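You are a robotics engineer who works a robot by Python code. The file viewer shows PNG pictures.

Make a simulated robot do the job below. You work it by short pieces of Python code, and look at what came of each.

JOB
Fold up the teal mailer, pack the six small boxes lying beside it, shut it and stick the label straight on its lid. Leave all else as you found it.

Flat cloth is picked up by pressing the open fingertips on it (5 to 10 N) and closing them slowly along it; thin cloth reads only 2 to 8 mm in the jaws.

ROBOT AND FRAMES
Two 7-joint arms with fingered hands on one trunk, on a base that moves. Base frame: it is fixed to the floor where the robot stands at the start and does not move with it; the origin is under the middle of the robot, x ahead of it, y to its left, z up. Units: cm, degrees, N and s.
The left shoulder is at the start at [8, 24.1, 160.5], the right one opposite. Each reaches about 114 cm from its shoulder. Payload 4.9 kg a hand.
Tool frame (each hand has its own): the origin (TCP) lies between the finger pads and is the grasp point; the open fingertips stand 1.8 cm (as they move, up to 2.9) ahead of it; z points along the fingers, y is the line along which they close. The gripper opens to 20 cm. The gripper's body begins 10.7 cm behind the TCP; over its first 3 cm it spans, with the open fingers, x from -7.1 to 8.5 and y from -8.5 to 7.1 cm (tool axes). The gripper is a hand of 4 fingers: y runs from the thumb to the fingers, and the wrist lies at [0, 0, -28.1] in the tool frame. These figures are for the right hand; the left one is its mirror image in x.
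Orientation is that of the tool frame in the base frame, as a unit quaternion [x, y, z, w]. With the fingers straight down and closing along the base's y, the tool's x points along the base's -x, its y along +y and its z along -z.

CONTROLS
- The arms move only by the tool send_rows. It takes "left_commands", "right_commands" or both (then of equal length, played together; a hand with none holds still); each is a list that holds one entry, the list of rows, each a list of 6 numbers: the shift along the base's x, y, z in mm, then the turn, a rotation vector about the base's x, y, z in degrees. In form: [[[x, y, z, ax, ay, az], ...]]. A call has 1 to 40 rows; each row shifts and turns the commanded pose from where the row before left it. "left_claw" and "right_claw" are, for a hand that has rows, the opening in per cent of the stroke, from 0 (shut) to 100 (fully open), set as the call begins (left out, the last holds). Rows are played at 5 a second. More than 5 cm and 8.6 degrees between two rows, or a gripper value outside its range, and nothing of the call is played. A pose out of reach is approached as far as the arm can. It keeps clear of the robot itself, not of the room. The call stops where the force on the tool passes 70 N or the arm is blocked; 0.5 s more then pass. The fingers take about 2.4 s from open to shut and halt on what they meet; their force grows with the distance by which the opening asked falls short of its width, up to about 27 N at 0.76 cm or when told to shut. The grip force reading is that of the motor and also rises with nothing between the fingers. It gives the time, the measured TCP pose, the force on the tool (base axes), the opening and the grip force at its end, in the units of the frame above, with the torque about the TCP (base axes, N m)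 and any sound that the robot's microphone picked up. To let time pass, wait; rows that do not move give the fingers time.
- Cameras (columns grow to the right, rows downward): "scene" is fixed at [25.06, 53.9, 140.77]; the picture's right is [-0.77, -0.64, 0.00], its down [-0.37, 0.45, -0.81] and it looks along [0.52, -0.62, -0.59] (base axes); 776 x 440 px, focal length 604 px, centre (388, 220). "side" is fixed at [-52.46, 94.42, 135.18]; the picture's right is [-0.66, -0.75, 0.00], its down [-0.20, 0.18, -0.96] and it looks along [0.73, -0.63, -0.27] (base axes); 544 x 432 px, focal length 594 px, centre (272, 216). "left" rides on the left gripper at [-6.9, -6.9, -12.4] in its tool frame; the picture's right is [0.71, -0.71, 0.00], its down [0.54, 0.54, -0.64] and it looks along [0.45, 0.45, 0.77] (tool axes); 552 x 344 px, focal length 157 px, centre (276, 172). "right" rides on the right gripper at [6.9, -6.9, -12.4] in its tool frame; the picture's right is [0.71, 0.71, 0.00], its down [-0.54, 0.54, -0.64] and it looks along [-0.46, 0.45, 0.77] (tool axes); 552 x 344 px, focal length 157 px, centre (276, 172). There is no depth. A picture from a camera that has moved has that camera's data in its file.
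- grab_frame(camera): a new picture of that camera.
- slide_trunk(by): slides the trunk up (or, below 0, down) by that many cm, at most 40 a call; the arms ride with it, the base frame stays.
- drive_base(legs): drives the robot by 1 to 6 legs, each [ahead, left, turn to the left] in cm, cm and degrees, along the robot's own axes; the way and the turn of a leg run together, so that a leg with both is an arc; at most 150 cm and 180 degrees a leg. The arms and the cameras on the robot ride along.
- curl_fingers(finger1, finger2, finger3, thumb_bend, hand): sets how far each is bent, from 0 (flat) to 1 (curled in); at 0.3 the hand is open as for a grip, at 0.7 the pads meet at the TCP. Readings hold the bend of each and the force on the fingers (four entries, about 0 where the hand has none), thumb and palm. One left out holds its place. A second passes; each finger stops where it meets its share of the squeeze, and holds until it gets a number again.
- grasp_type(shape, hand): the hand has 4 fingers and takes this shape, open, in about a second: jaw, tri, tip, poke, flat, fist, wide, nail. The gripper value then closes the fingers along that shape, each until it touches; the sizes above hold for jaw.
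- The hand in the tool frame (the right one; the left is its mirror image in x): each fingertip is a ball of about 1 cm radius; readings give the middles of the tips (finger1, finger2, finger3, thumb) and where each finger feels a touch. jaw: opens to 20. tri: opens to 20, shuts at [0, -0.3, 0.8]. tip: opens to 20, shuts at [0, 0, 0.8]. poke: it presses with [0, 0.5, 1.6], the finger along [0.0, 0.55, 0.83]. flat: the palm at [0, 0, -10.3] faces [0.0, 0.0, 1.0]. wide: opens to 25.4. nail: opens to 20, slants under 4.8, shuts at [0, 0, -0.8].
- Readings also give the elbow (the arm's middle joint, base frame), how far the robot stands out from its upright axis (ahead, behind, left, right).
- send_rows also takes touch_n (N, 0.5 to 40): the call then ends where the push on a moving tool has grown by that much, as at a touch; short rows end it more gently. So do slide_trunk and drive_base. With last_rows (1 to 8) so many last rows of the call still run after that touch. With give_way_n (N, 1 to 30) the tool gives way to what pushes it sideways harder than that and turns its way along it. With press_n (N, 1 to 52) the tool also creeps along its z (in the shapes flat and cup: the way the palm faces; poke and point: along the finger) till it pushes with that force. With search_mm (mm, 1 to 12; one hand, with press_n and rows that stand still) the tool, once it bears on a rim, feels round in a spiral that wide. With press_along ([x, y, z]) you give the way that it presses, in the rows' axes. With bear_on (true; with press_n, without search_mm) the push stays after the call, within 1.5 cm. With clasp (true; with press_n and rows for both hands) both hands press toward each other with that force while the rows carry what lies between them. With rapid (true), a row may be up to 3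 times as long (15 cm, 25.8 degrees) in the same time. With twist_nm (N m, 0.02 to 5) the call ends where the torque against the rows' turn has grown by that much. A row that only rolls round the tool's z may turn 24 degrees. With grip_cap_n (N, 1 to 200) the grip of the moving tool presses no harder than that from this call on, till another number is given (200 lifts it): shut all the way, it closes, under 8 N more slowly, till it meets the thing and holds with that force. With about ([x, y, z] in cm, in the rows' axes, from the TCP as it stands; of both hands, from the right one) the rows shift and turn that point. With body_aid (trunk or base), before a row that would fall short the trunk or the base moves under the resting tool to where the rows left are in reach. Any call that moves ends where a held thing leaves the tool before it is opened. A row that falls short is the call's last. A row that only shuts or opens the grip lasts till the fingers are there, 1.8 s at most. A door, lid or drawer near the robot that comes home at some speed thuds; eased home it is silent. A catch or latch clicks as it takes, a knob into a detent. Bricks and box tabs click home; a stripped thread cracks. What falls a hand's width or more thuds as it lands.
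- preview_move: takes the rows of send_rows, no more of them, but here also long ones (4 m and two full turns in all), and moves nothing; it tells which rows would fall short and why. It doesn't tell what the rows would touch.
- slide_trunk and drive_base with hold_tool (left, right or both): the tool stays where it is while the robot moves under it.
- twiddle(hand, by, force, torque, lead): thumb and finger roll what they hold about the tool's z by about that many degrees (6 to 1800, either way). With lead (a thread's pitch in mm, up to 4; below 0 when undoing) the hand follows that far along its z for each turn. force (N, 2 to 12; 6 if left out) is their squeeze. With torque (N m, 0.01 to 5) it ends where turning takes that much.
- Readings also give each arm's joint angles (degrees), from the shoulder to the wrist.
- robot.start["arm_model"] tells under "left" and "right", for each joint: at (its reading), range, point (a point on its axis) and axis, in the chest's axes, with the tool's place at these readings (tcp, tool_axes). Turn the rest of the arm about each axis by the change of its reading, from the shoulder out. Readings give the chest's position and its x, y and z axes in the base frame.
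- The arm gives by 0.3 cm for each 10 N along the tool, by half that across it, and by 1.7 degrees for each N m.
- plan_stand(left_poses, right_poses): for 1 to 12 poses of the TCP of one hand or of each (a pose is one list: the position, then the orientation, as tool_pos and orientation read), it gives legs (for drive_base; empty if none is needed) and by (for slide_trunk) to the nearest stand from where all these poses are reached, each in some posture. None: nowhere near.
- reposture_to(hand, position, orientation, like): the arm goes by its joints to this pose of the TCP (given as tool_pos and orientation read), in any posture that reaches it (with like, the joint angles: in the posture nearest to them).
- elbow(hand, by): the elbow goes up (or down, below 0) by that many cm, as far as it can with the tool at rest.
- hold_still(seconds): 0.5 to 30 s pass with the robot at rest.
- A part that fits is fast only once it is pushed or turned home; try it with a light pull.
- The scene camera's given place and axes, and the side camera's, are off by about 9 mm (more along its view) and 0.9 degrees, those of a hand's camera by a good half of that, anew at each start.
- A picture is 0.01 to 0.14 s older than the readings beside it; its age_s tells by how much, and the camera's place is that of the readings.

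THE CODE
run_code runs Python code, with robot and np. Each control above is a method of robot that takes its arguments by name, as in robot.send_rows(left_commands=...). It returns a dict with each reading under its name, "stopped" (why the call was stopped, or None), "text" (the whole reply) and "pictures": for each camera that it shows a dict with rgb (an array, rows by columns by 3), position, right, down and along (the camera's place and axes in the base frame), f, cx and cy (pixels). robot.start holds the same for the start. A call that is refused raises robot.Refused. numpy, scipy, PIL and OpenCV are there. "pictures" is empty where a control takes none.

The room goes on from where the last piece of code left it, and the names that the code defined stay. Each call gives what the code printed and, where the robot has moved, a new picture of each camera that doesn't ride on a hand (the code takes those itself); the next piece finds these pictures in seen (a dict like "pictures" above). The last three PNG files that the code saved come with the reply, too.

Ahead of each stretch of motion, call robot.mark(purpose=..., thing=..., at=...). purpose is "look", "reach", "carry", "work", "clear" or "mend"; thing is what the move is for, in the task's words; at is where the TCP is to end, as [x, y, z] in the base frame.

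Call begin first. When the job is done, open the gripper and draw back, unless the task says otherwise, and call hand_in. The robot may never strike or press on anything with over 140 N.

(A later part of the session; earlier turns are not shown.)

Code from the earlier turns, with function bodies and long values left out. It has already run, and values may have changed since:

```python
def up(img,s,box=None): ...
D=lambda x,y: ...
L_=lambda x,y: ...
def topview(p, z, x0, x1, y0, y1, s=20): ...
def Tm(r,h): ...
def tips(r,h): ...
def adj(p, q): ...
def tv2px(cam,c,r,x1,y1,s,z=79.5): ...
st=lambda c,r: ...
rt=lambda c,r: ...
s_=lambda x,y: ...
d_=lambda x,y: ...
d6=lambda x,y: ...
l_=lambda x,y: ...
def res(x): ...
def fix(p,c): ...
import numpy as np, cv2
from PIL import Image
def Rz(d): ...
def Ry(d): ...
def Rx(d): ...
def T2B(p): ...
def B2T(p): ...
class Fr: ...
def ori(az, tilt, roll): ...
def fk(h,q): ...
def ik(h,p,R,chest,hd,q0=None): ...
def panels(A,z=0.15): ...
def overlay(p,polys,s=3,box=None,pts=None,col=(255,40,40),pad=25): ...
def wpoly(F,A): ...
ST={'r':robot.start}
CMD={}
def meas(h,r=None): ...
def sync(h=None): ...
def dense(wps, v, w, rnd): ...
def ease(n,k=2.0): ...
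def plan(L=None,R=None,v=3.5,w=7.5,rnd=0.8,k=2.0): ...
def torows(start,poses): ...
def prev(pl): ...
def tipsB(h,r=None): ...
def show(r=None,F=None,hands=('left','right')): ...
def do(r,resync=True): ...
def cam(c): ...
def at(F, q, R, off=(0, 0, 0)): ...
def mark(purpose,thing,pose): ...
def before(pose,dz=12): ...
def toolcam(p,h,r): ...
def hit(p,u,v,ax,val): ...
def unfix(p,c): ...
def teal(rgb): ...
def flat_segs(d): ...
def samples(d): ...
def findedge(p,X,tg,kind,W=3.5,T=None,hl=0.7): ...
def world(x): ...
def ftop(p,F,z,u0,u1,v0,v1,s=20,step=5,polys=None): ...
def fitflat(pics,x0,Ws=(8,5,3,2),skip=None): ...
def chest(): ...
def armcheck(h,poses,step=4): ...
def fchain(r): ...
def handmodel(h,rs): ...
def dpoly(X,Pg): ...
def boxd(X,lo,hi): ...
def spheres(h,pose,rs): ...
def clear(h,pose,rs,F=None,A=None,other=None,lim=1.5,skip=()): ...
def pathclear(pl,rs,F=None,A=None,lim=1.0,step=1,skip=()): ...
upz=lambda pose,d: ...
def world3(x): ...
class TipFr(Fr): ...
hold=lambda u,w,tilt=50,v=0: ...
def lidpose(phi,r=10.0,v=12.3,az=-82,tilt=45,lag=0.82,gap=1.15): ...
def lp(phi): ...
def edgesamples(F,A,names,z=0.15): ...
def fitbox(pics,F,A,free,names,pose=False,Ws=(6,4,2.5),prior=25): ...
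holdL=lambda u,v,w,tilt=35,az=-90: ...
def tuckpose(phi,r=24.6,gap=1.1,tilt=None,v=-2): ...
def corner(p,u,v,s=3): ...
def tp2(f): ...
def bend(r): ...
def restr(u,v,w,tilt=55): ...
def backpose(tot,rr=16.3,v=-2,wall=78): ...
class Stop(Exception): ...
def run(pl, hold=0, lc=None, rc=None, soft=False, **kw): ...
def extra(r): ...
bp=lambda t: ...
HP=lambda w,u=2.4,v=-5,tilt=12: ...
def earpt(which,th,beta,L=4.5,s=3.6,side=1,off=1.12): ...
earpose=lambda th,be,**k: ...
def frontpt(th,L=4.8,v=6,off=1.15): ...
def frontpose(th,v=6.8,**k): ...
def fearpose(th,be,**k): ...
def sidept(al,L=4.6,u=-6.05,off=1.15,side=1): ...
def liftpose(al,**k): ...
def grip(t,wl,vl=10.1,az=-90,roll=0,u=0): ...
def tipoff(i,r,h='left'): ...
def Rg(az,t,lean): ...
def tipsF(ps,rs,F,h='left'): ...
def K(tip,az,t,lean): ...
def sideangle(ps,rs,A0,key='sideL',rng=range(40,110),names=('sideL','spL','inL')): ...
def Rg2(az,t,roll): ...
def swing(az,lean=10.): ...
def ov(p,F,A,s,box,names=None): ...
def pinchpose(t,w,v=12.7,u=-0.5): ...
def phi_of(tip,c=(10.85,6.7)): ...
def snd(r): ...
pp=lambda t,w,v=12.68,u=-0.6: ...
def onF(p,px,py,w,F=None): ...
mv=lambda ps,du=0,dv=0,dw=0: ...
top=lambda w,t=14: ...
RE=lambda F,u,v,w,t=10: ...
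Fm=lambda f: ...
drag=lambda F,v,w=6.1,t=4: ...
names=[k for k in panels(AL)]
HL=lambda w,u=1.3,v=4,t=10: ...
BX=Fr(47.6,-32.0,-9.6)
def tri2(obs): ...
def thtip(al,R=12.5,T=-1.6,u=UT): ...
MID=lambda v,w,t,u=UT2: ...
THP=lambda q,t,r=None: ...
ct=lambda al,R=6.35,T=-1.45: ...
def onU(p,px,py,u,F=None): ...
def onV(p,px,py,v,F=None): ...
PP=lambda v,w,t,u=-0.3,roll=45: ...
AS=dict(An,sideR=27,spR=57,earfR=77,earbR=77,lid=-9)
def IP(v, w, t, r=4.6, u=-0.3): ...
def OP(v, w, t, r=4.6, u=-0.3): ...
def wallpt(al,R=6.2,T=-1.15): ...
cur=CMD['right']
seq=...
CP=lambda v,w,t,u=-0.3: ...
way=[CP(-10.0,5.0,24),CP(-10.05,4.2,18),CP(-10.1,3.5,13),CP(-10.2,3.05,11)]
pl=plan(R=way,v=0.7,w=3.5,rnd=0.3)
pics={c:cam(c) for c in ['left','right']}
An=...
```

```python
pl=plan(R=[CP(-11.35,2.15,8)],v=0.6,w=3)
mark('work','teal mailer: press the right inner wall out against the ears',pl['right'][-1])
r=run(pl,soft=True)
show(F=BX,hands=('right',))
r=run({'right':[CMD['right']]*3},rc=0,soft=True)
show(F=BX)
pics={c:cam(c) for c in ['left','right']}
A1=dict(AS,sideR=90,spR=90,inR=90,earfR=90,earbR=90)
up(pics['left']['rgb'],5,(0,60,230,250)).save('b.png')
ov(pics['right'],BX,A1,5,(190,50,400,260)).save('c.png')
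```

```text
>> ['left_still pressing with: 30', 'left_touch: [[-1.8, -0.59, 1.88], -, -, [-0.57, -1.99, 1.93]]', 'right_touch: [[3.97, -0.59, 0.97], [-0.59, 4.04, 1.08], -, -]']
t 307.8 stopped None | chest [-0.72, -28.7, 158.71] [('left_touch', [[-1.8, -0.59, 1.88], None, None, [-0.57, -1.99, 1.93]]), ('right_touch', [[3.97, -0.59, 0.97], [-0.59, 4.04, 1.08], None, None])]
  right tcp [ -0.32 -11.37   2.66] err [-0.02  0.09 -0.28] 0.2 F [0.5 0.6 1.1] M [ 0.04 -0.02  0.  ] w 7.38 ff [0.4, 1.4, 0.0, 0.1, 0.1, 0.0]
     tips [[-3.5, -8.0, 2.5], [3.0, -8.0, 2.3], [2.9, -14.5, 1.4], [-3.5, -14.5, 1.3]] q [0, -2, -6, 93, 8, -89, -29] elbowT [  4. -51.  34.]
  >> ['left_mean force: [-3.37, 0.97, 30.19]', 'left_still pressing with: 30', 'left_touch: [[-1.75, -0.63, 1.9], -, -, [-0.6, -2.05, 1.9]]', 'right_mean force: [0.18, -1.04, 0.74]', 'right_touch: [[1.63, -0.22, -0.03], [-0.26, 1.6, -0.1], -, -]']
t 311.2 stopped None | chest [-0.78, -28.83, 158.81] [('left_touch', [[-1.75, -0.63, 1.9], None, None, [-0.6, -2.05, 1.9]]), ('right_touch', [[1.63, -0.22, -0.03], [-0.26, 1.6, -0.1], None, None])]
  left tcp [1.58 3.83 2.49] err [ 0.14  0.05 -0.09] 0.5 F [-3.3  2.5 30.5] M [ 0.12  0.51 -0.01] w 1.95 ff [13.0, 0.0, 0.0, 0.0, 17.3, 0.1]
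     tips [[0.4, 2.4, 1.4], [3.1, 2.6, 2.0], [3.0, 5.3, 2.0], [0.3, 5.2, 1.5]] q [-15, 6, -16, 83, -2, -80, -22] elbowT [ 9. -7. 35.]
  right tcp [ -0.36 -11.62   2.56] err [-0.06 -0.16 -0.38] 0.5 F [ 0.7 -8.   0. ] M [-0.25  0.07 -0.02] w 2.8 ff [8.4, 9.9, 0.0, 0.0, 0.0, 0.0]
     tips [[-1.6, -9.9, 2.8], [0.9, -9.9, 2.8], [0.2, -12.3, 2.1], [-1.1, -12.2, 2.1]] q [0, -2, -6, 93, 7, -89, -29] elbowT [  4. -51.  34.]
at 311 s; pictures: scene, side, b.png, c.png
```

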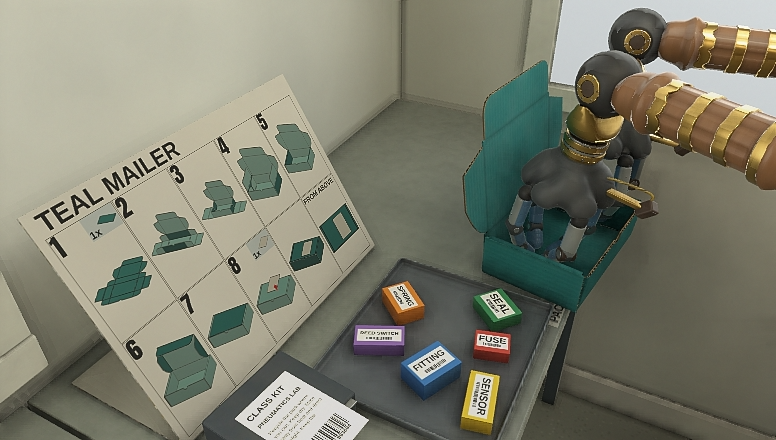

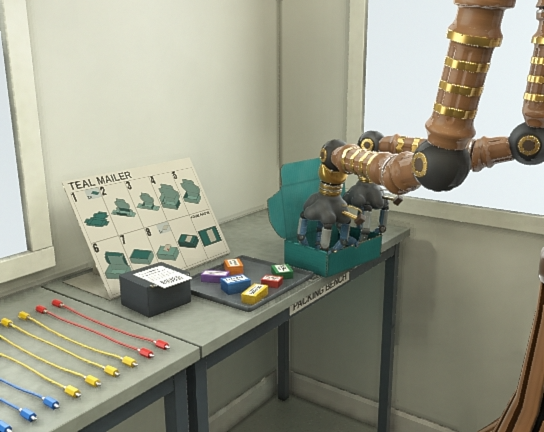

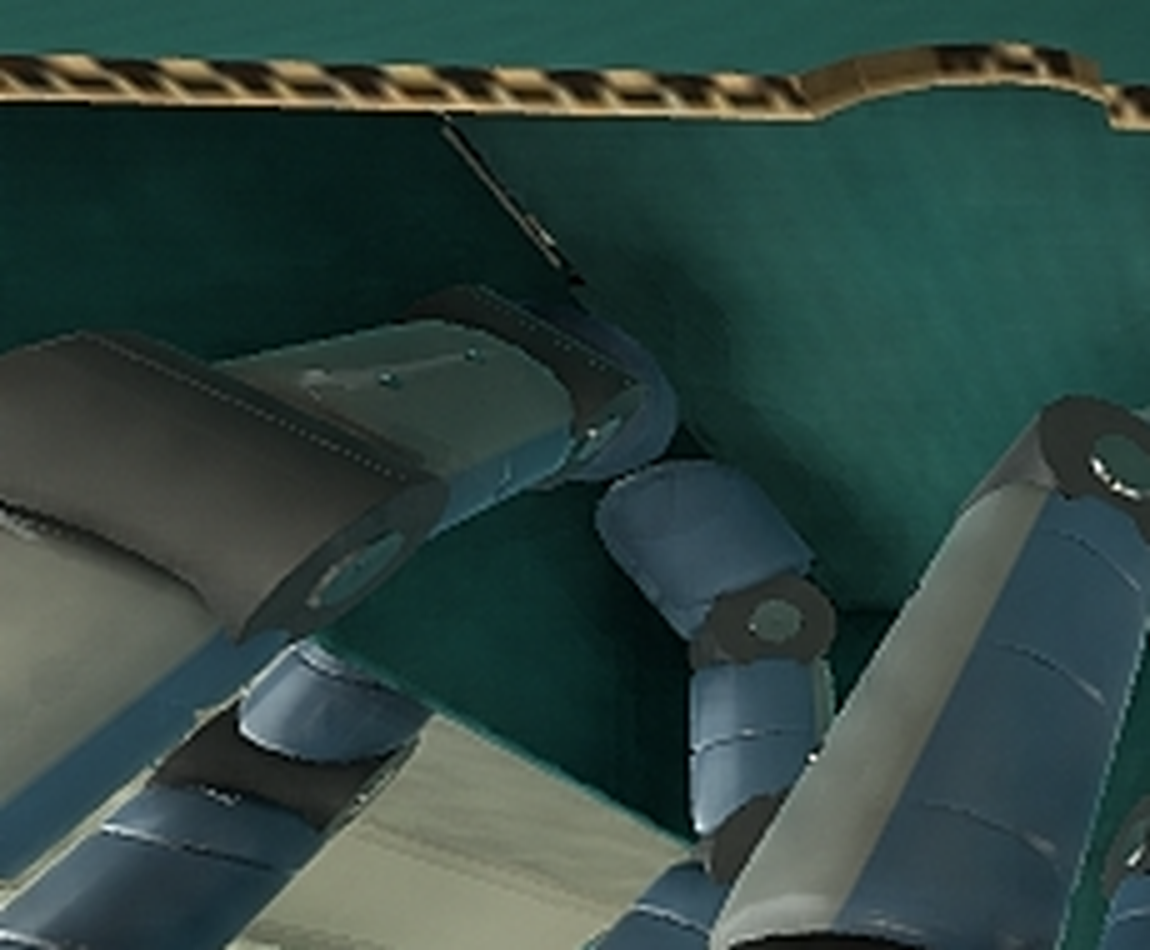

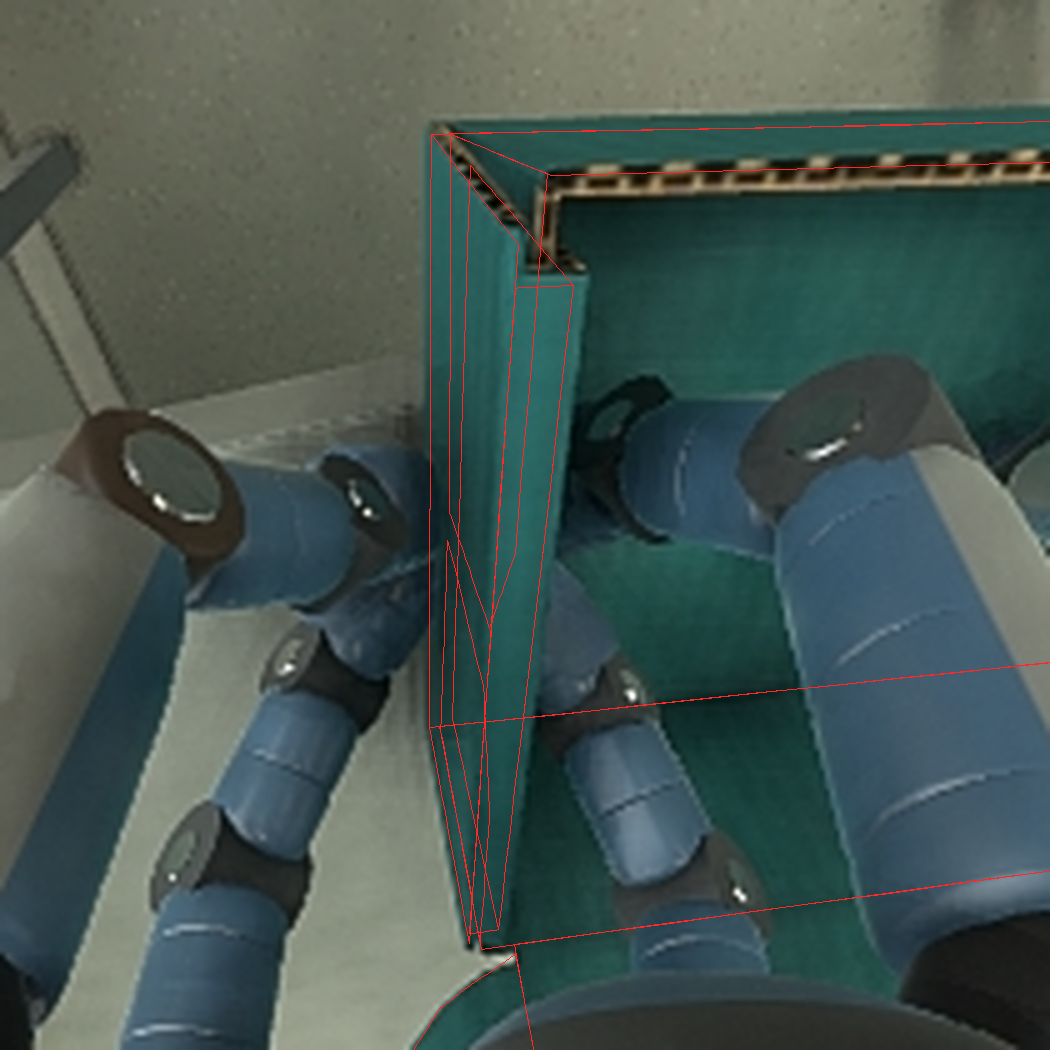

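```python
up(pics['left']['rgb'],16,(75,72,135,130)).save('b.png')
im=pics['left']['rgb'][72:130,75:135].astype(float)
Image.fromarray(np.clip((im/255)**0.5*330,0,255).astype(np.uint8)).resize((960,928),Image.BICUBIC).save('a.png')
print(ST['r']['text'][:1800])
```

```text
clock: 311.2
left_tool_pos: [54.63, -17.51, 82.47]
left_orientation: [0.906, 0.414, 0.08, 0.027]
left_wrist_force: [-3.4, 2.4, 30.5]
left_mean force: [-3.37, 0.97, 30.19]
left_still pressing with: 30
left_wrist_torque: [0.1, 0.51, -0.01]
left_grip_width: 1.95
left_grasp_force: 0.1
left_shape: jaw
left_bend: [0.66, 0.66, 0.66, 0.66]
left_finger forces: [13.0, 0.0, 0.0, 0.0, 17.3, 0.1]
left_fingertips: [[-2.0, -0.02, 0.87], [0.05, 1.89, 0.77], [1.96, -0.05, 0.77], [-0.01, -1.99, 0.82]]
left_touch: [[-1.75, -0.63, 1.9], -, -, [-0.6, -2.05, 1.9]]
left_joint angles: [-14.6, 6.3, -16.2, 83.4, -2.3, -80.5, -22.1]
left_elbow: [10.51, -4.91, 114.59]
right_tool_pos: [53.34, -33.03, 82.54]
right_orientation: [0.363, 0.93, 0.06, -0.028]
right_wrist_force: [1.0, -8.0, 0.0]
right_mean force: [0.18, -1.04, 0.74]
right_wrist_torque: [-0.25, 0.06, -0.02]
right_grip_width: 2.8
right_grasp_force: 26.6
right_shape: jaw
right_bend: [0.69, 0.69, 0.71, 0.67]
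right_finger forces: [8.4, 9.9, 0.0, 0.0, 0.0, 0.0]
right_fingertips: [[2.09, 0.34, -0.01], [0.29, 2.13, -0.03], [-0.94, -0.14, 0.37], [0.03, -0.95, 0.42]]
right_touch: [[1.63, -0.22, -0.03], [-0.26, 1.6, -0.1], -, -]
right_joint angles: [0.5, -2.3, -6.4, 93.3, 7.0, -89.0, -29.2]
right_elbow: [14.23, -49.59, 113.62]
right joints allow a turn about the tool's z of: [200.0, -140.0]
trunk travel left (down, up): [-60.5, 23.5]
robot x, y, heading: [-0.85, -28.74, 12.3]
stands out: [62.3, 30.0, 33.5, 32.1]
chest position: [-0.78, -28.83, 158.81]
chest axes: [[0.9774, 0.2113, -0.0007], [-0.2113, 0.9774, 0.001], [0.0009, -0.0008, 1.0]]
at 311 s; pictures: b.png, a.png
```

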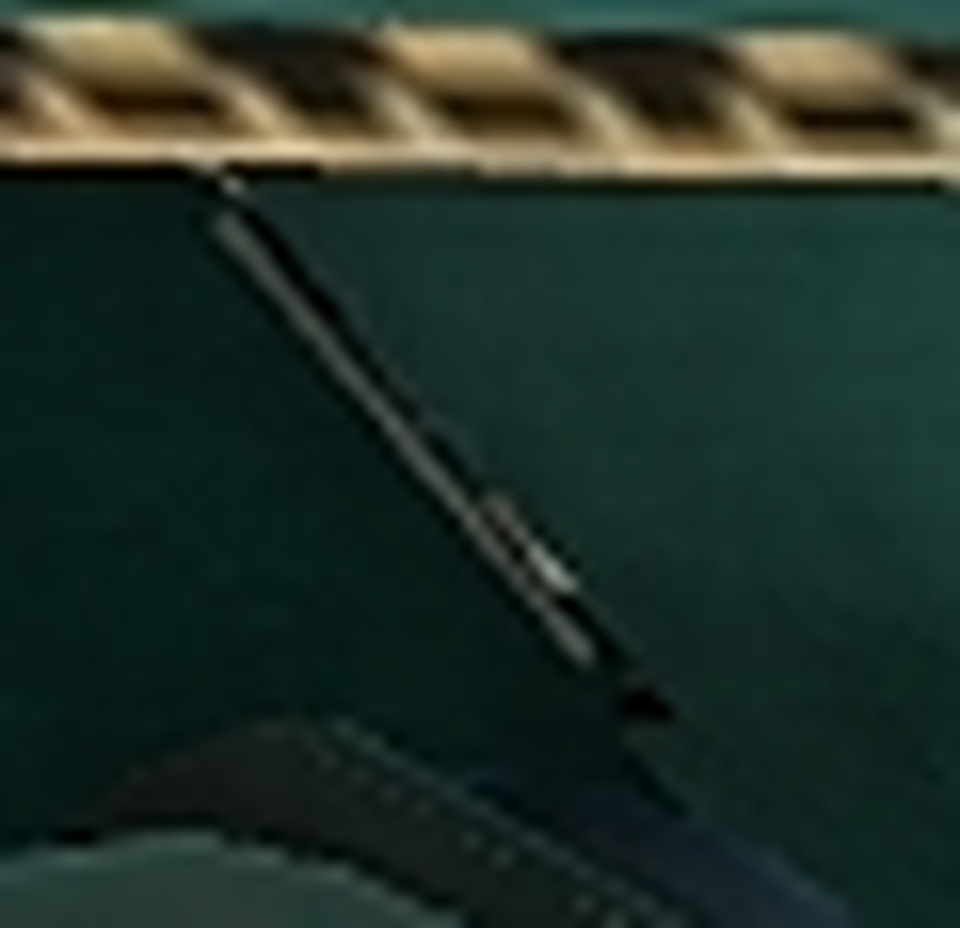

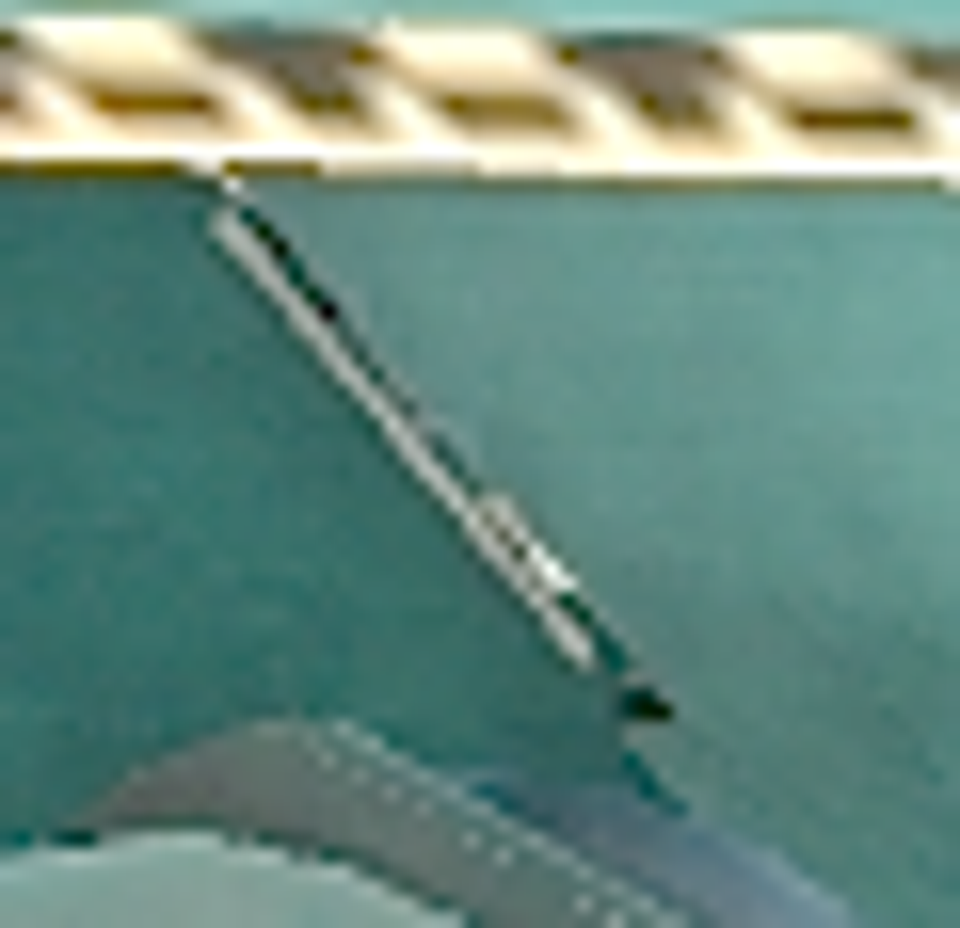

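```python
c0_=CMD['right']
seq=[upz(c0_,-d) for d in (0.25,0.5,0.75,0.95)]
mark('work','teal mailer: press the right inner wall down into its slots',seq[-1])
r=run({'right':seq},hold=2,soft=True)
show(F=BX); print(snd(r))
pics={c:cam(c) for c in ['left','right']}
im=pics['left']['rgb'][72:130,75:135].astype(float)
Image.fromarray(np.clip((im/255)**0.5*330,0,255).astype(np.uint8)).resize((960,928),Image.BICUBIC).save('a.png')
ov(pics['right'],BX,A1,5,(190,50,400,260)).save('c.png')
```

```text
>> ['left_mean force: [-2.15, 2.51, 29.85]', 'left_still pressing with: 30', 'left_touch: [[-1.81, -0.61, 2.0], -, -, [-0.55, -2.0, 1.93]]', 'right_mean force: [-2.58, -10.49, 17.22]', 'right_touch: [[1.57, -0.21, -0.14], [-0.04, 1.47, -0.1], -, -]']
t 312.6 stopped None | chest [-0.93, -28.82, 158.83] [('left_touch', [[-1.81, -0.61, 2.0], None, None, [-0.55, -2.0, 1.93]]), ('right_touch', [[1.57, -0.21, -0.14], [-0.04, 1.47, -0.1], None, None])]
  left tcp [1.53 3.87 2.49] err [ 0.09  0.09 -0.09] 0.5 F [-2.2  1.9 30.7] M [ 0.13  0.46 -0.06] w 1.89 ff [13.1, 0.0, 0.1, 0.0, 16.6, 0.0]
     tips [[0.3, 2.4, 1.4], [3.1, 2.6, 2.0], [3.0, 5.3, 2.0], [0.3, 5.2, 1.5]] q [-15, 6, -16, 83, -2, -80, -22] elbowT [ 9. -7. 35.]
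  right tcp [ -0.22 -11.67   2.39] err [ 0.08 -0.21  0.4 ] 0.5 F [-2.3 -9.8 18.1] M [-0.3   0.02 -0.02] w 2.8 ff [8.9, 10.3, 0.0, 0.0, 0.0, 0.0]
     tips [[-1.5, -10.0, 2.7], [0.9, -10.0, 2.7], [0.4, -12.3, 1.8], [-0.9, -12.3, 1.9]] q [0, -2, -6, 93, 7, -88, -29] elbowT [  4. -52.  34.]
[]
at 313 s; pictures: scene, side, a.png, c.png
```

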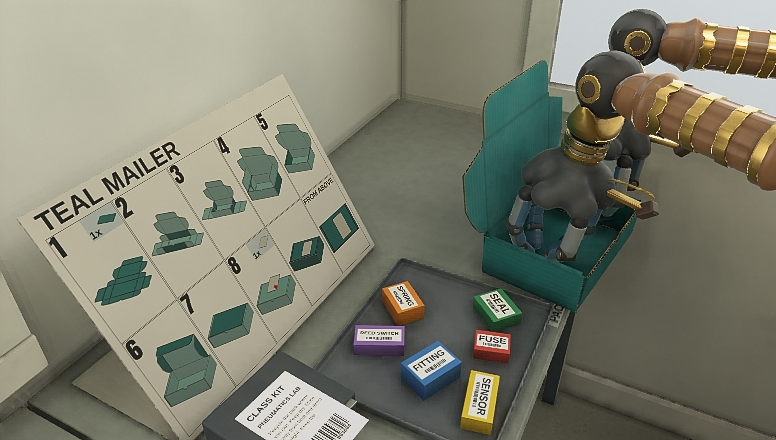

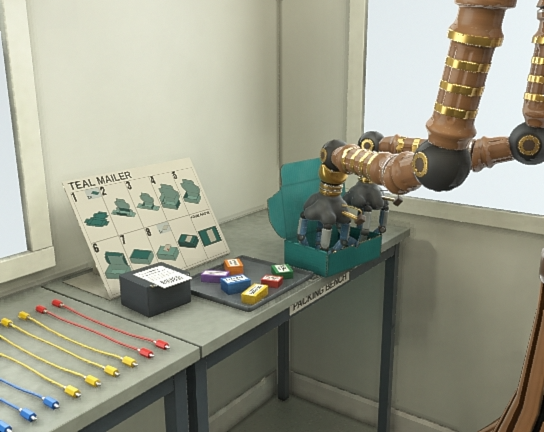

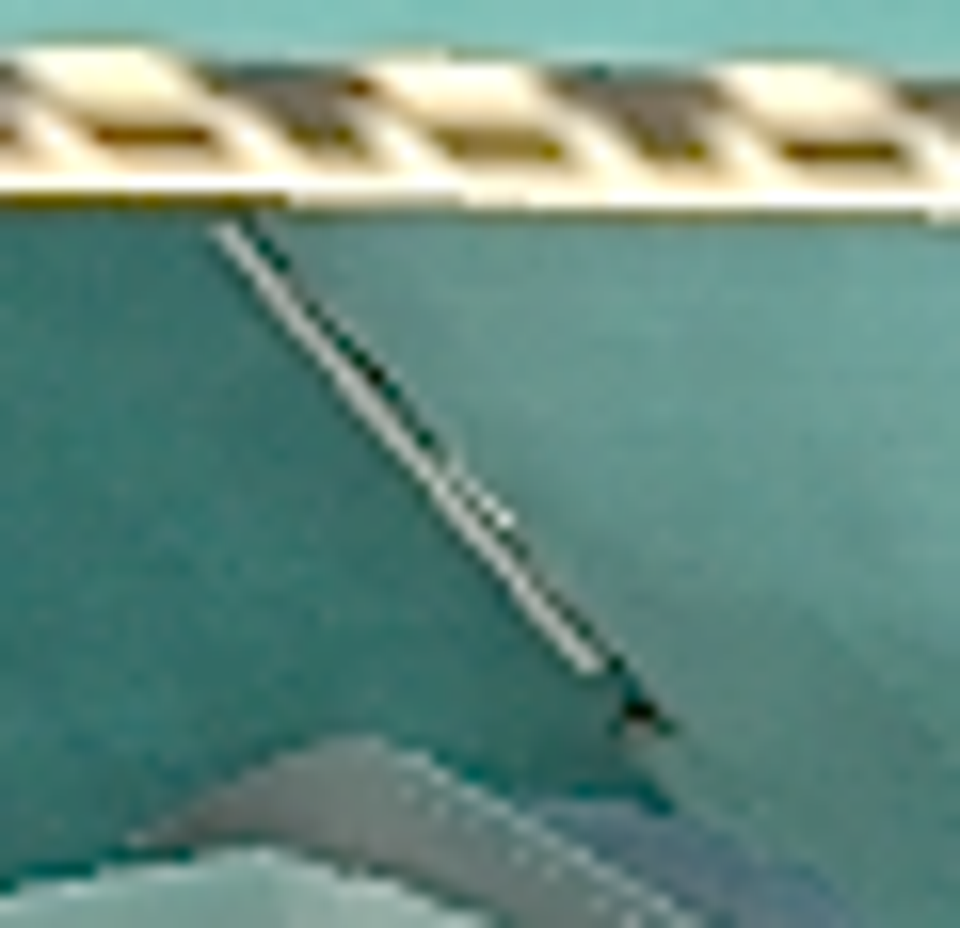

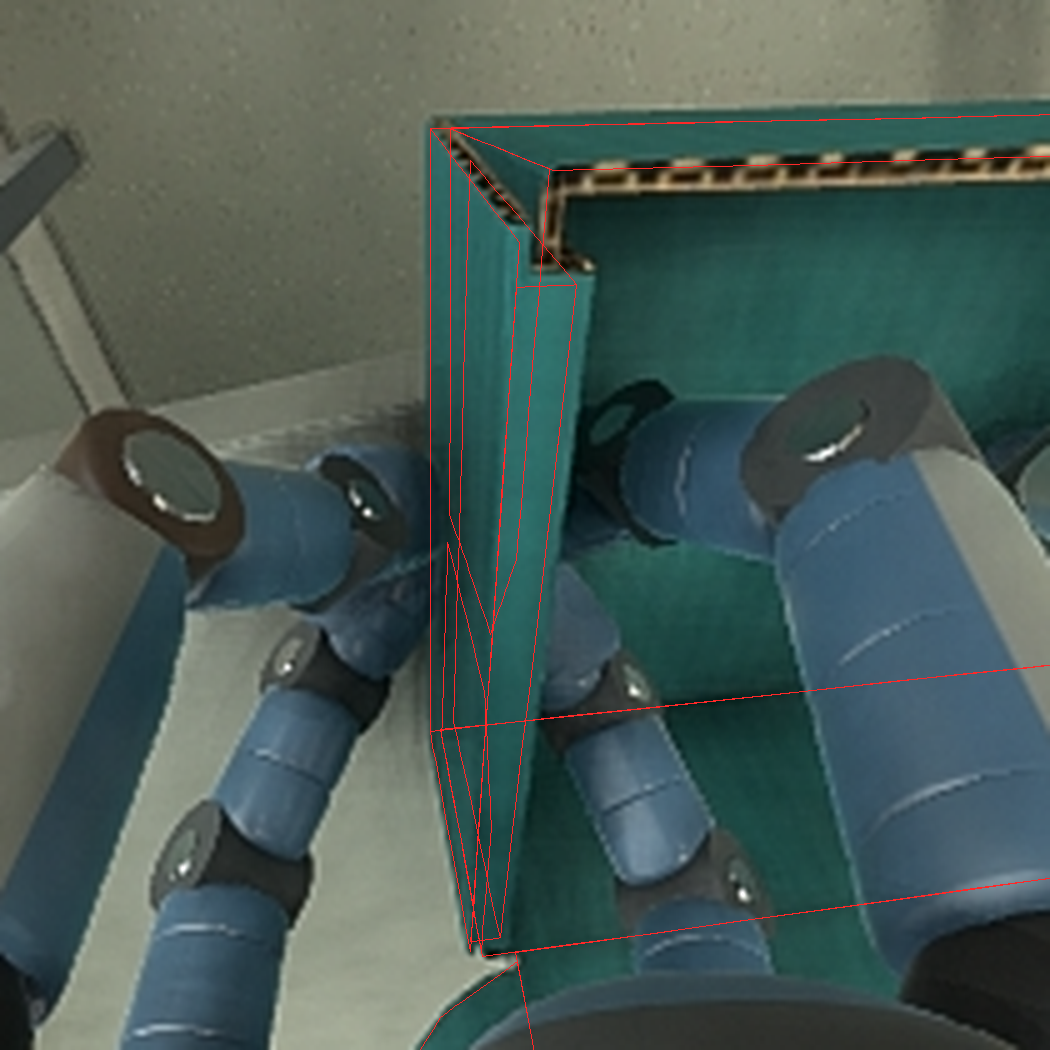

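```python
c0_=CMD['right']
seq=[mv(c0_,dv=0.05*i,dw=-d) for i,d in enumerate((0.25,0.5,0.7),1)]
r=run({'right':seq},hold=2,soft=True)
show(F=BX); print(snd(r))
pics={c:cam(c) for c in ['left','right']}
im=pics['left']['rgb'][72:130,75:135].astype(float)
Image.fromarray(np.clip((im/255)**0.5*330,0,255).astype(np.uint8)).resize((960,928),Image.BICUBIC).save('a.png')
```

```text
>> ['left_mean force: [-0.87, 2.11, 28.89]', 'left_still pressing with: 30', 'left_touch: [[-1.68, -0.68, 1.88], -, -, [-0.59, -2.07, 1.98]]', 'right_mean force: [-2.62, -12.99, 23.4]', 'right_touch: [[1.33, 0.01, -0.3], [0.13, 1.37, -0.26], -, -]']
t 313.9 stopped None | chest [-0.95, -28.84, 158.83] [('left_touch', [[-1.68, -0.68, 1.88], None, None, [-0.59, -2.07, 1.98]]), ('right_touch', [[1.33, 0.01, -0.3], [0.13, 1.37, -0.26], None, None])]
  left tcp [1.56 3.93 2.53] err [ 0.12  0.15 -0.05] 0.2 F [-0.2  0.9 28.1] M [ 0.02  0.42 -0.08] w 2.12 ff [19.0, 0.1, 0.0, 0.0, 9.4, 0.1]
     tips [[0.4, 2.6, 1.5], [3.1, 2.7, 2.0], [3.0, 5.4, 2.0], [0.3, 5.3, 1.6]] q [-15, 6, -16, 83, -2, -80, -22] elbowT [ 9. -7. 35.]
  right tcp [ -0.08 -11.64   2.02] err [ 0.22 -0.33  0.73] 0.6 F [ -2.  -11.7  23.9] M [-0.31 -0.01 -0.1 ] w 2.85 ff [9.6, 12.0, 0.0, 0.0, 0.0, 0.0]
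     tips [[-1.2, -10.0, 2.4], [0.8, -10.0, 2.5], [0.4, -12.4, 1.4], [-0.8, -12.2, 1.5]] q [0, -2, -6, 92, 7, -88, -29] elbowT [  4. -52.  34.]
[]
at 314 s; pictures: scene, side, a.png
```

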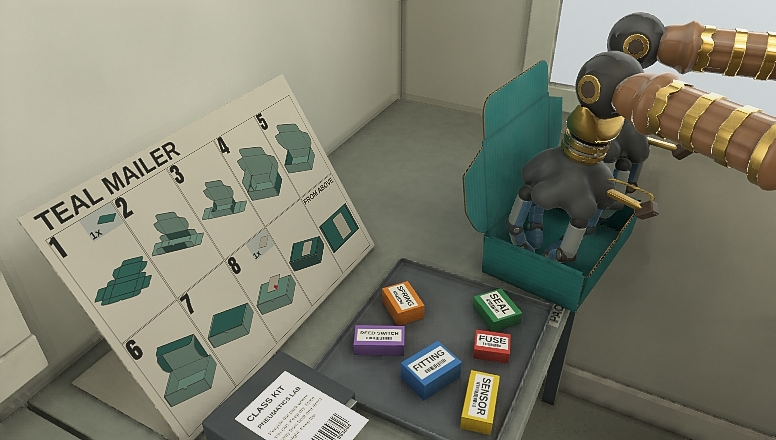

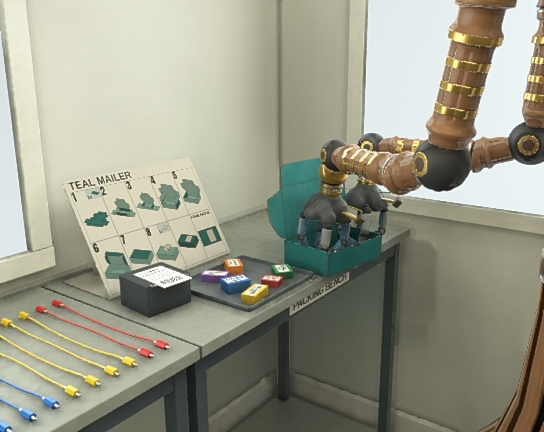

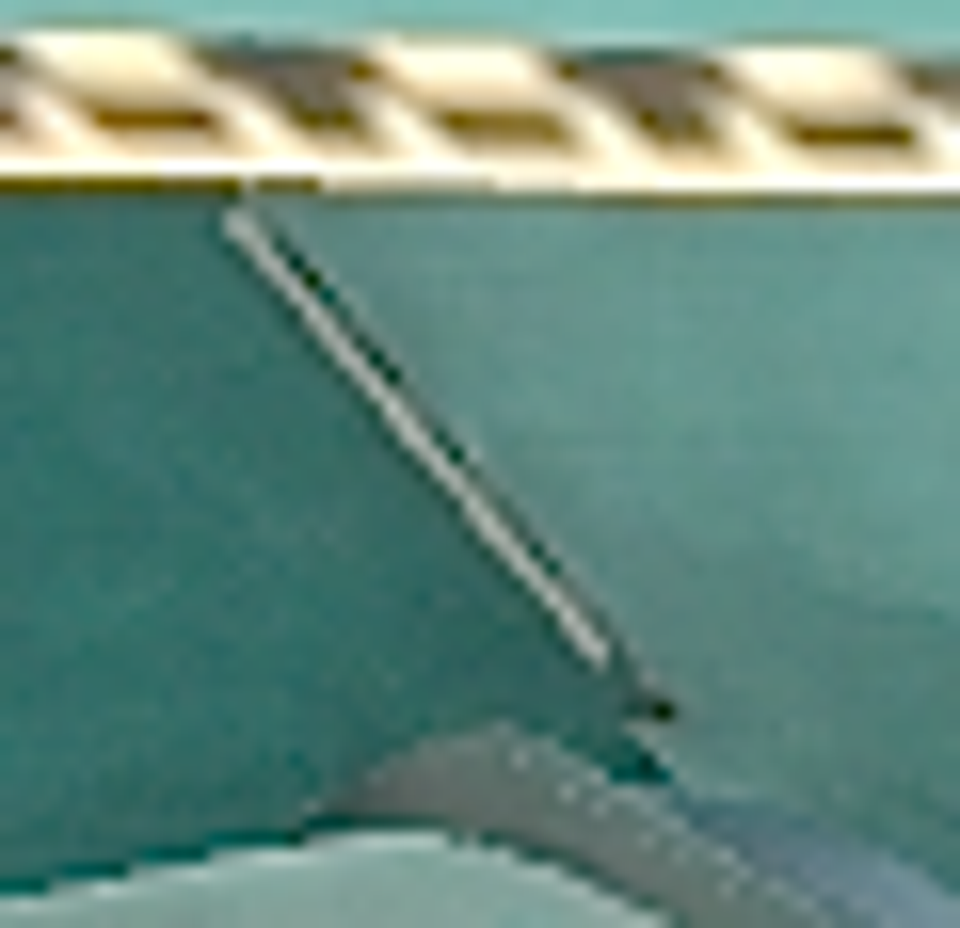

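```python
r_=3.2
way=[CP(-11.15,3.0,8),CP(-11.15,8.3,8),IP(-10.75,8.9,6,r=r_),IP(-10.75,8.15,6,r=r_)]
pl=plan(R=way,v=1.8,w=5,rnd=0.4)
pl={'right':[CMD['right']]+pl['right']}
for ps in pl['right']: print(tipsF(ps,[r_]*4,BX,'right')[[1,2]].round(1).tolist(),clear('right',ps,[r_]*4,BX,A1,other=(CMD['left'],[2]*4),lim=0.2))
mark('reach','teal mailer: top of the right wall',way[-1])
r=run(pl,rc=22,soft=True)
show(F=BX); print(snd(r))
pics={c:cam(c) for c in ['left','right']}
up(pics['left']['rgb'],5,(0,60,230,250)).save('b.png')
ov(pics['right'],BX,A1,5,(190,50,400,260)).save('c.png')
```

```text
[[2.0, -9.0, 0.8], [2.0, -13.4, 0.2]] {'table': (-0.9, 'f3tip'), 'base': (-0.5, 'f1tip')}
[[2.0, -8.9, 1.5], [2.0, -13.4, 0.8]] {'table': (-0.2, 'f3tip'), 'base': (0.2, 'f1tip')}
[[2.0, -8.9, 2.8], [2.0, -13.4, 2.1]] {}
[[2.0, -8.9, 4.4], [2.0, -13.4, 3.8]] {}
[[2.0, -8.9, 6.0], [2.0, -13.4, 5.4]] {}
[[2.0, -8.9, 7.6], [2.0, -13.4, 7.0]] {}
[[2.0, -9.6, 8.7], [2.0, -14.1, 8.1]] {}
[[2.0, -10.6, 8.6], [2.0, -15.1, 8.2]] {}
[[2.0, -10.7, 8.2], [2.0, -15.3, 7.7]] {}
  >> ['left_still pressing with: 30', 'left_touch: [[-1.81, -0.75, 1.82], -, -, [-0.57, -2.09, 1.82]]', 'right_touch: [[3.09, -0.43, 1.9], [-0.39, 3.03, 1.89], -, -]', 'heard: click, click']
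t 318.2 stopped None | chest [-0.76, -28.67, 158.73] [('left_touch', [[-1.81, -0.75, 1.82], None, None, [-0.57, -2.09, 1.82]]), ('right_touch', [[3.09, -0.43, 1.9], [-0.39, 3.03, 1.89], None, None]), ('heard', 'click, click')]
  left tcp [1.56 3.96 2.49] err [ 0.12  0.18 -0.09] 0.2 F [-1.6 -0.4 28.5] M [-0.    0.44 -0.03] w 2.19 ff [16.9, 0.0, 0.0, 0.0, 11.9, 0.0]
     tips [[0.3, 2.5, 1.4], [3.1, 2.7, 2.0], [3.0, 5.4, 2.0], [0.3, 5.3, 1.6]] q [-15, 6, -16, 83, -2, -80, -22] elbowT [10. -7. 35.]
  right tcp [ -0.25 -12.93   8.63] err [ 0.05  0.16 -0.08] 0.2 F [0.  0.1 3.2] M [ 0.04 -0.03 -0.02] w 4.43 ff [1.1, 1.4, 0.0, 0.0, 0.0, 0.1]
     tips [[-2.5, -10.6, 8.1], [2.0, -10.5, 8.0], [2.0, -15.1, 7.6], [-2.5, -15.1, 7.6]] q [1, -2, -6, 102, 6, -98, -29] elbowT [  4. -52.  34.]
['heard: click, click']
at 318 s; pictures: scene, side, b.png, c.png
```

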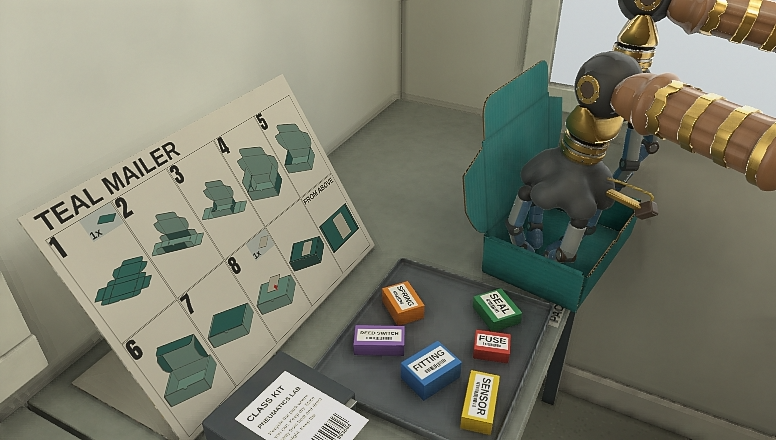

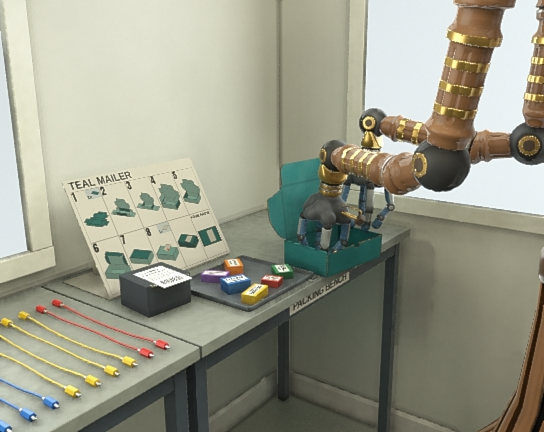

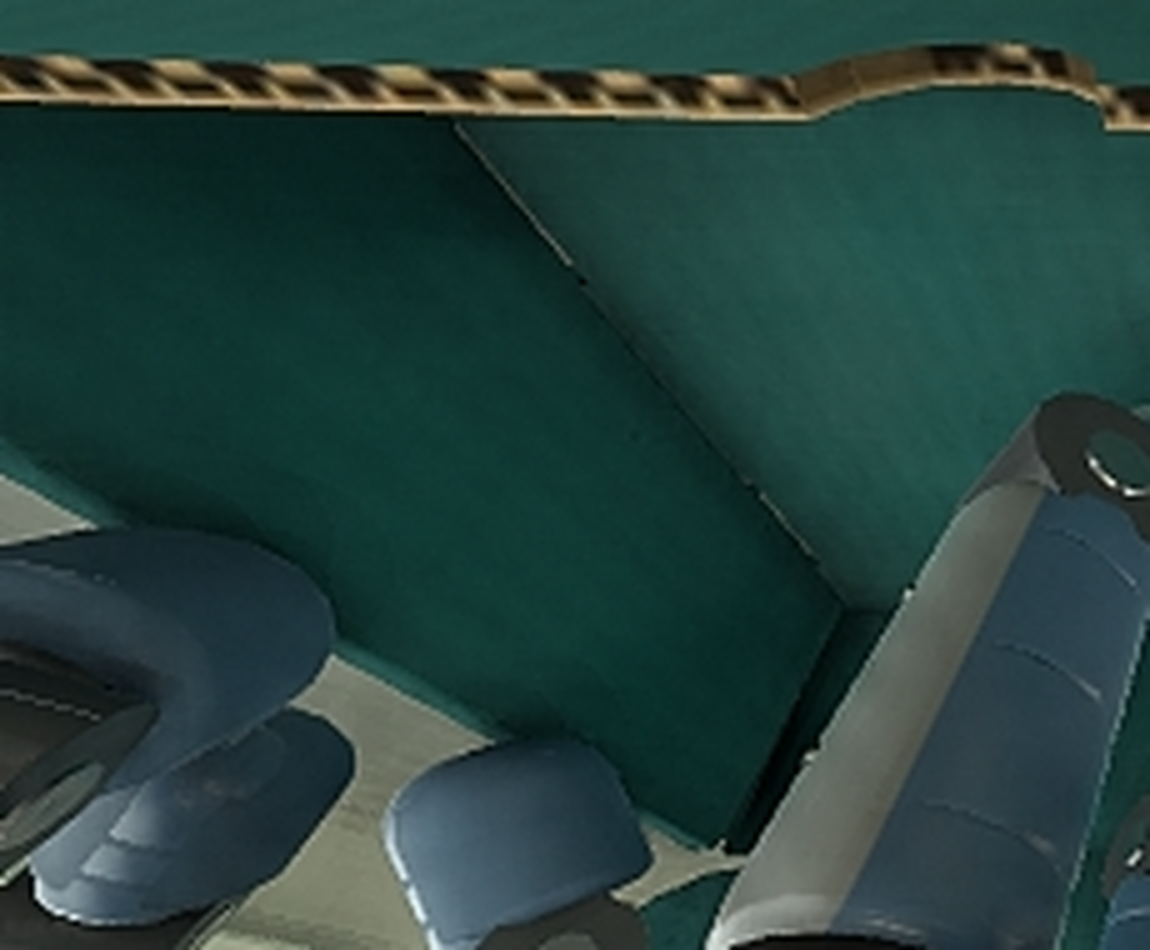

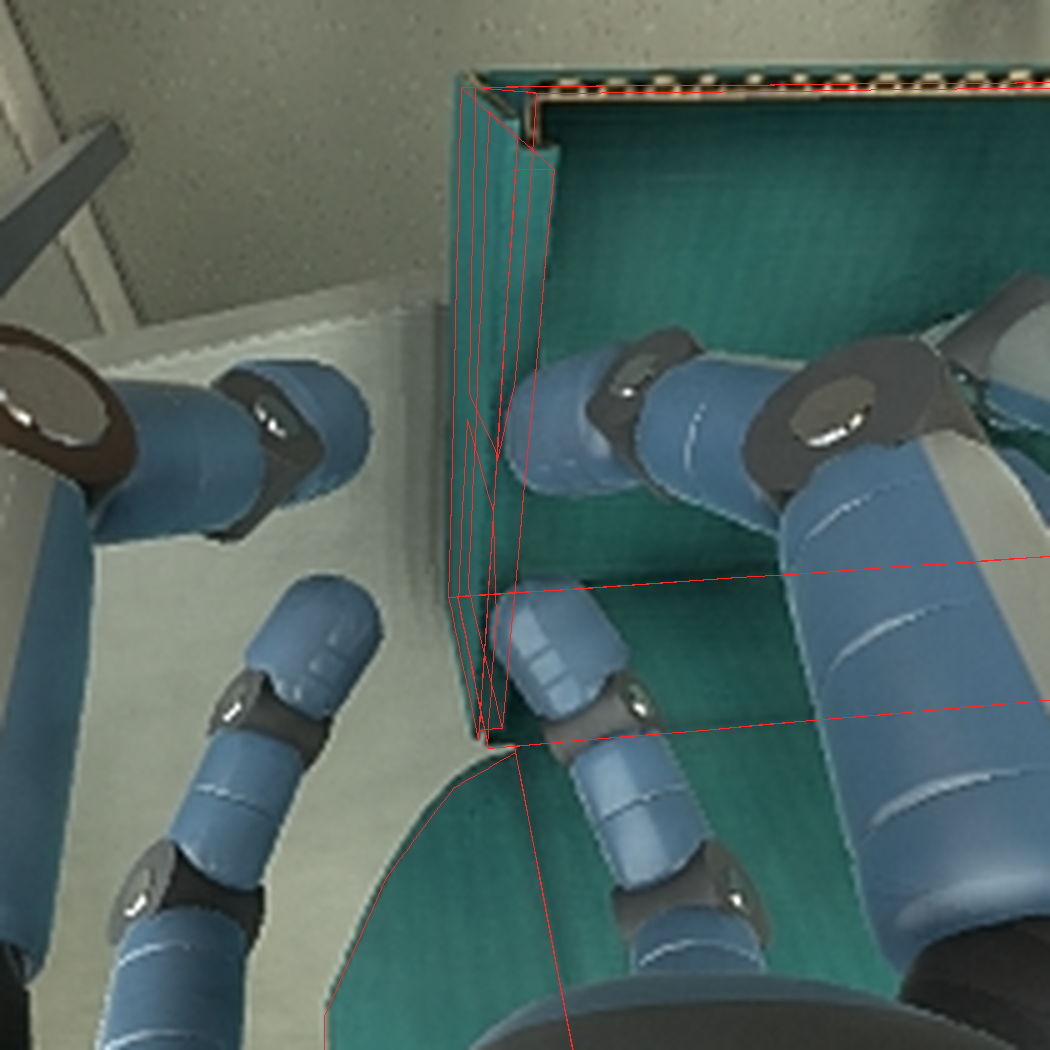

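```python
ps=mv(CMD['right'],dv=-0.2)
mark('work','teal mailer: press the right wall top down',ps)
r=run({'right':[ps]*6},press_n=36,press_along=[0,0,-1],soft=True)
show(F=BX); print(snd(r))
pics={c:cam(c) for c in ['left','right']}
up(pics['left']['rgb'],5,(0,60,230,250)).save('b.png')
```

```text
>> ['left_mean force: [-1.06, 0.51, 28.33]', 'left_still pressing with: 30', 'left_touch: [[-1.81, -0.58, 1.96], -, -, [-0.6, -2.04, 1.91]]', 'right_mean force: [-2.22, 3.27, 31.87]', 'right_touch: [[2.93, -0.72, 1.92], [-0.65, 2.92, 1.9], -, -]']
t 319.9 stopped None | chest [-1.18, -28.62, 158.76] [('left_touch', [[-1.81, -0.58, 1.96], None, None, [-0.6, -2.04, 1.91]]), ('right_touch', [[2.93, -0.72, 1.92], [-0.65, 2.92, 1.9], None, None])]
  left tcp [1.51 3.88 2.58] err [ 0.07  0.1  -0.  ] 0.3 F [ 0.8  0.5 29.6] M [ 0.03  0.37 -0.02] w 1.98 ff [16.5, 0.0, 0.0, 0.0, 12.7, 0.0]
     tips [[0.3, 2.5, 1.5], [3.0, 2.6, 2.1], [2.9, 5.3, 2.1], [0.4, 5.2, 1.5]] q [-14, 6, -16, 83, -2, -80, -22] elbowT [ 9. -7. 35.]
  right tcp [ -0.22 -12.95   8.43] err [ 0.08  0.34 -0.28] 1.4 F [-3.7  2.4 39.8] M [0.75 0.28 0.06] w 4.38 ff [23.7, 16.1, 0.1, 0.1, 0.0, 0.0]
     tips [[-2.5, -10.8, 8.0], [2.0, -10.7, 7.8], [2.1, -15.1, 7.4], [-2.5, -15.1, 7.3]] q [1, -2, -5, 101, 7, -97, -30] elbowT [  3. -51.  34.]
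[]
at 320 s; pictures: scene, side, b.png
```

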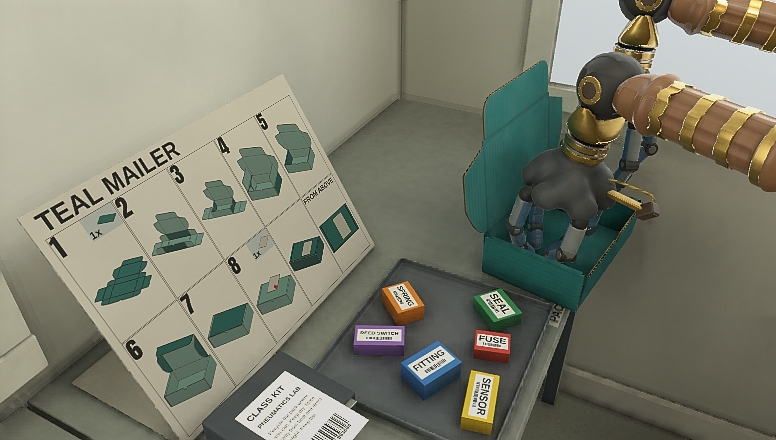

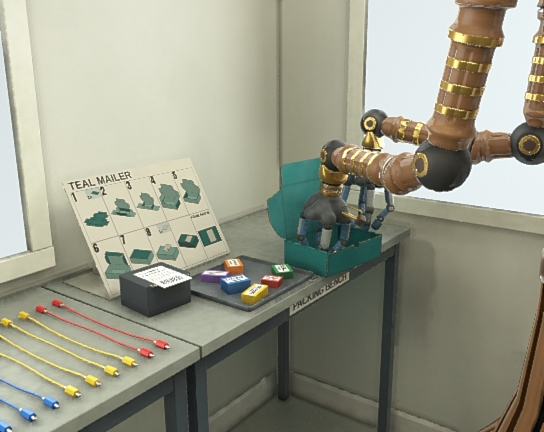

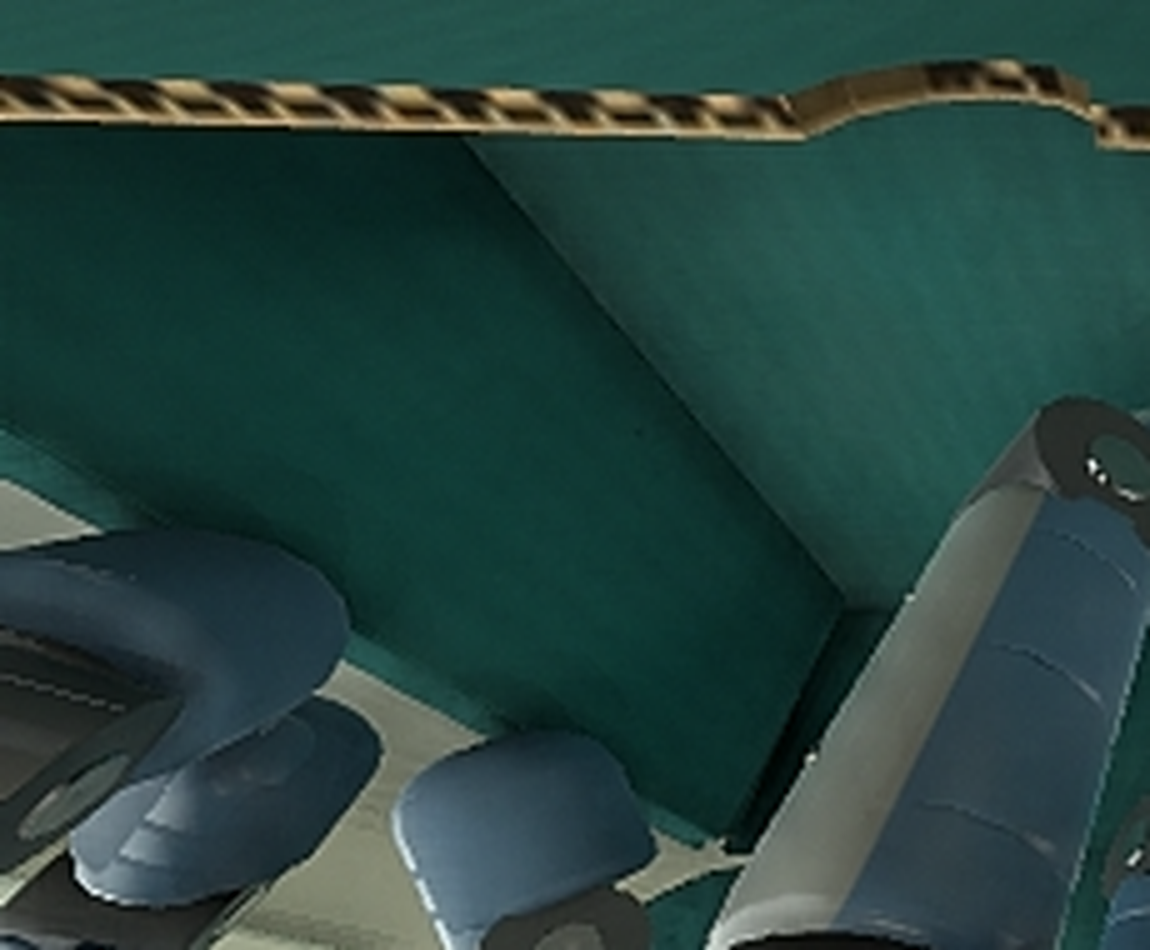

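```python
AL=dict(back=86,front=85.5,lid=-11,sideL=90,spL=90,inL=90,earbL=90,earfL=90,sideR=90,spR=90,inR=90,earbR=90,earfR=90)
pics={c:cam(c) for c in ['scene','left','right']}
Fn,An=fitbox([pics['scene'],pics['left'],pics['right']],BX,AL,['lid','back','front'],names,pose=True,prior=5,Ws=(6,4,2.5))
Fn2,An2=fitbox([pics['scene']],BX,AL,['lid','tuck'],['lid','tuck','wingL','wingR'],prior=10,Ws=(6,4,2.5))
ov(pics['scene'],BX,An2,4,(440,20,680,320)).save('a.png')
pn=panels(An2); print(np.round(pn['lid'],2)); print(np.round(pn['tuck'],2)); print(np.round(pn['wingL'],2))
for r_ in (2,3.5,5.3,7): print(r_,np.round(np.array(fchain(r_)),2).tolist())
```

```text
fit {'lid': (-6.0, 1.6), 'back': (85.5, 0.9), 'front': (91.1, 1.3), 'a': (47.5, 0.0), 'b': (-32.0, 0.0), 'h': (-9.4, 0.1)} 183 0.91
fit {'lid': (-3.3, 0.5), 'tuck': (-3.3, 2.8)} 22 1.04
[[  7.84  10.4    6.59]
 [  9.67  10.4   20.93]
 [  9.67 -10.4   20.93]
 [  7.84 -10.4    6.59]]
[[  9.67  10.    20.93]
 [ 10.46  10.    25.15]
 [ 10.75   8.6   26.7 ]
 [ 10.75  -8.6   26.7 ]
 [ 10.46 -10.    25.15]
 [  9.67 -10.    20.93]]
[[ 7.87 10.4   6.79]
 [ 7.98 12.3   7.69]
 [ 8.27 14.35  9.97]
 [ 8.66 16.05 13.04]
 [ 9.31 16.05 18.1 ]
 [ 9.57 10.4  20.08]]
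2 [[5.8, -11.3], [6.08, -4.7], [3.83, -1.17], [2.0, 0.8]]
3.5 [[5.8, -11.3], [7.02, -4.84], [5.13, -1.27], [3.5, 0.8]]
5.3 [[5.8, -11.3], [8.16, -5.03], [6.69, -1.36], [5.3, 0.8]]
7 [[5.8, -11.3], [8.72, -5.22], [7.94, -1.5], [7.0, 0.8]]
at 320 s; pictures: a.png
```

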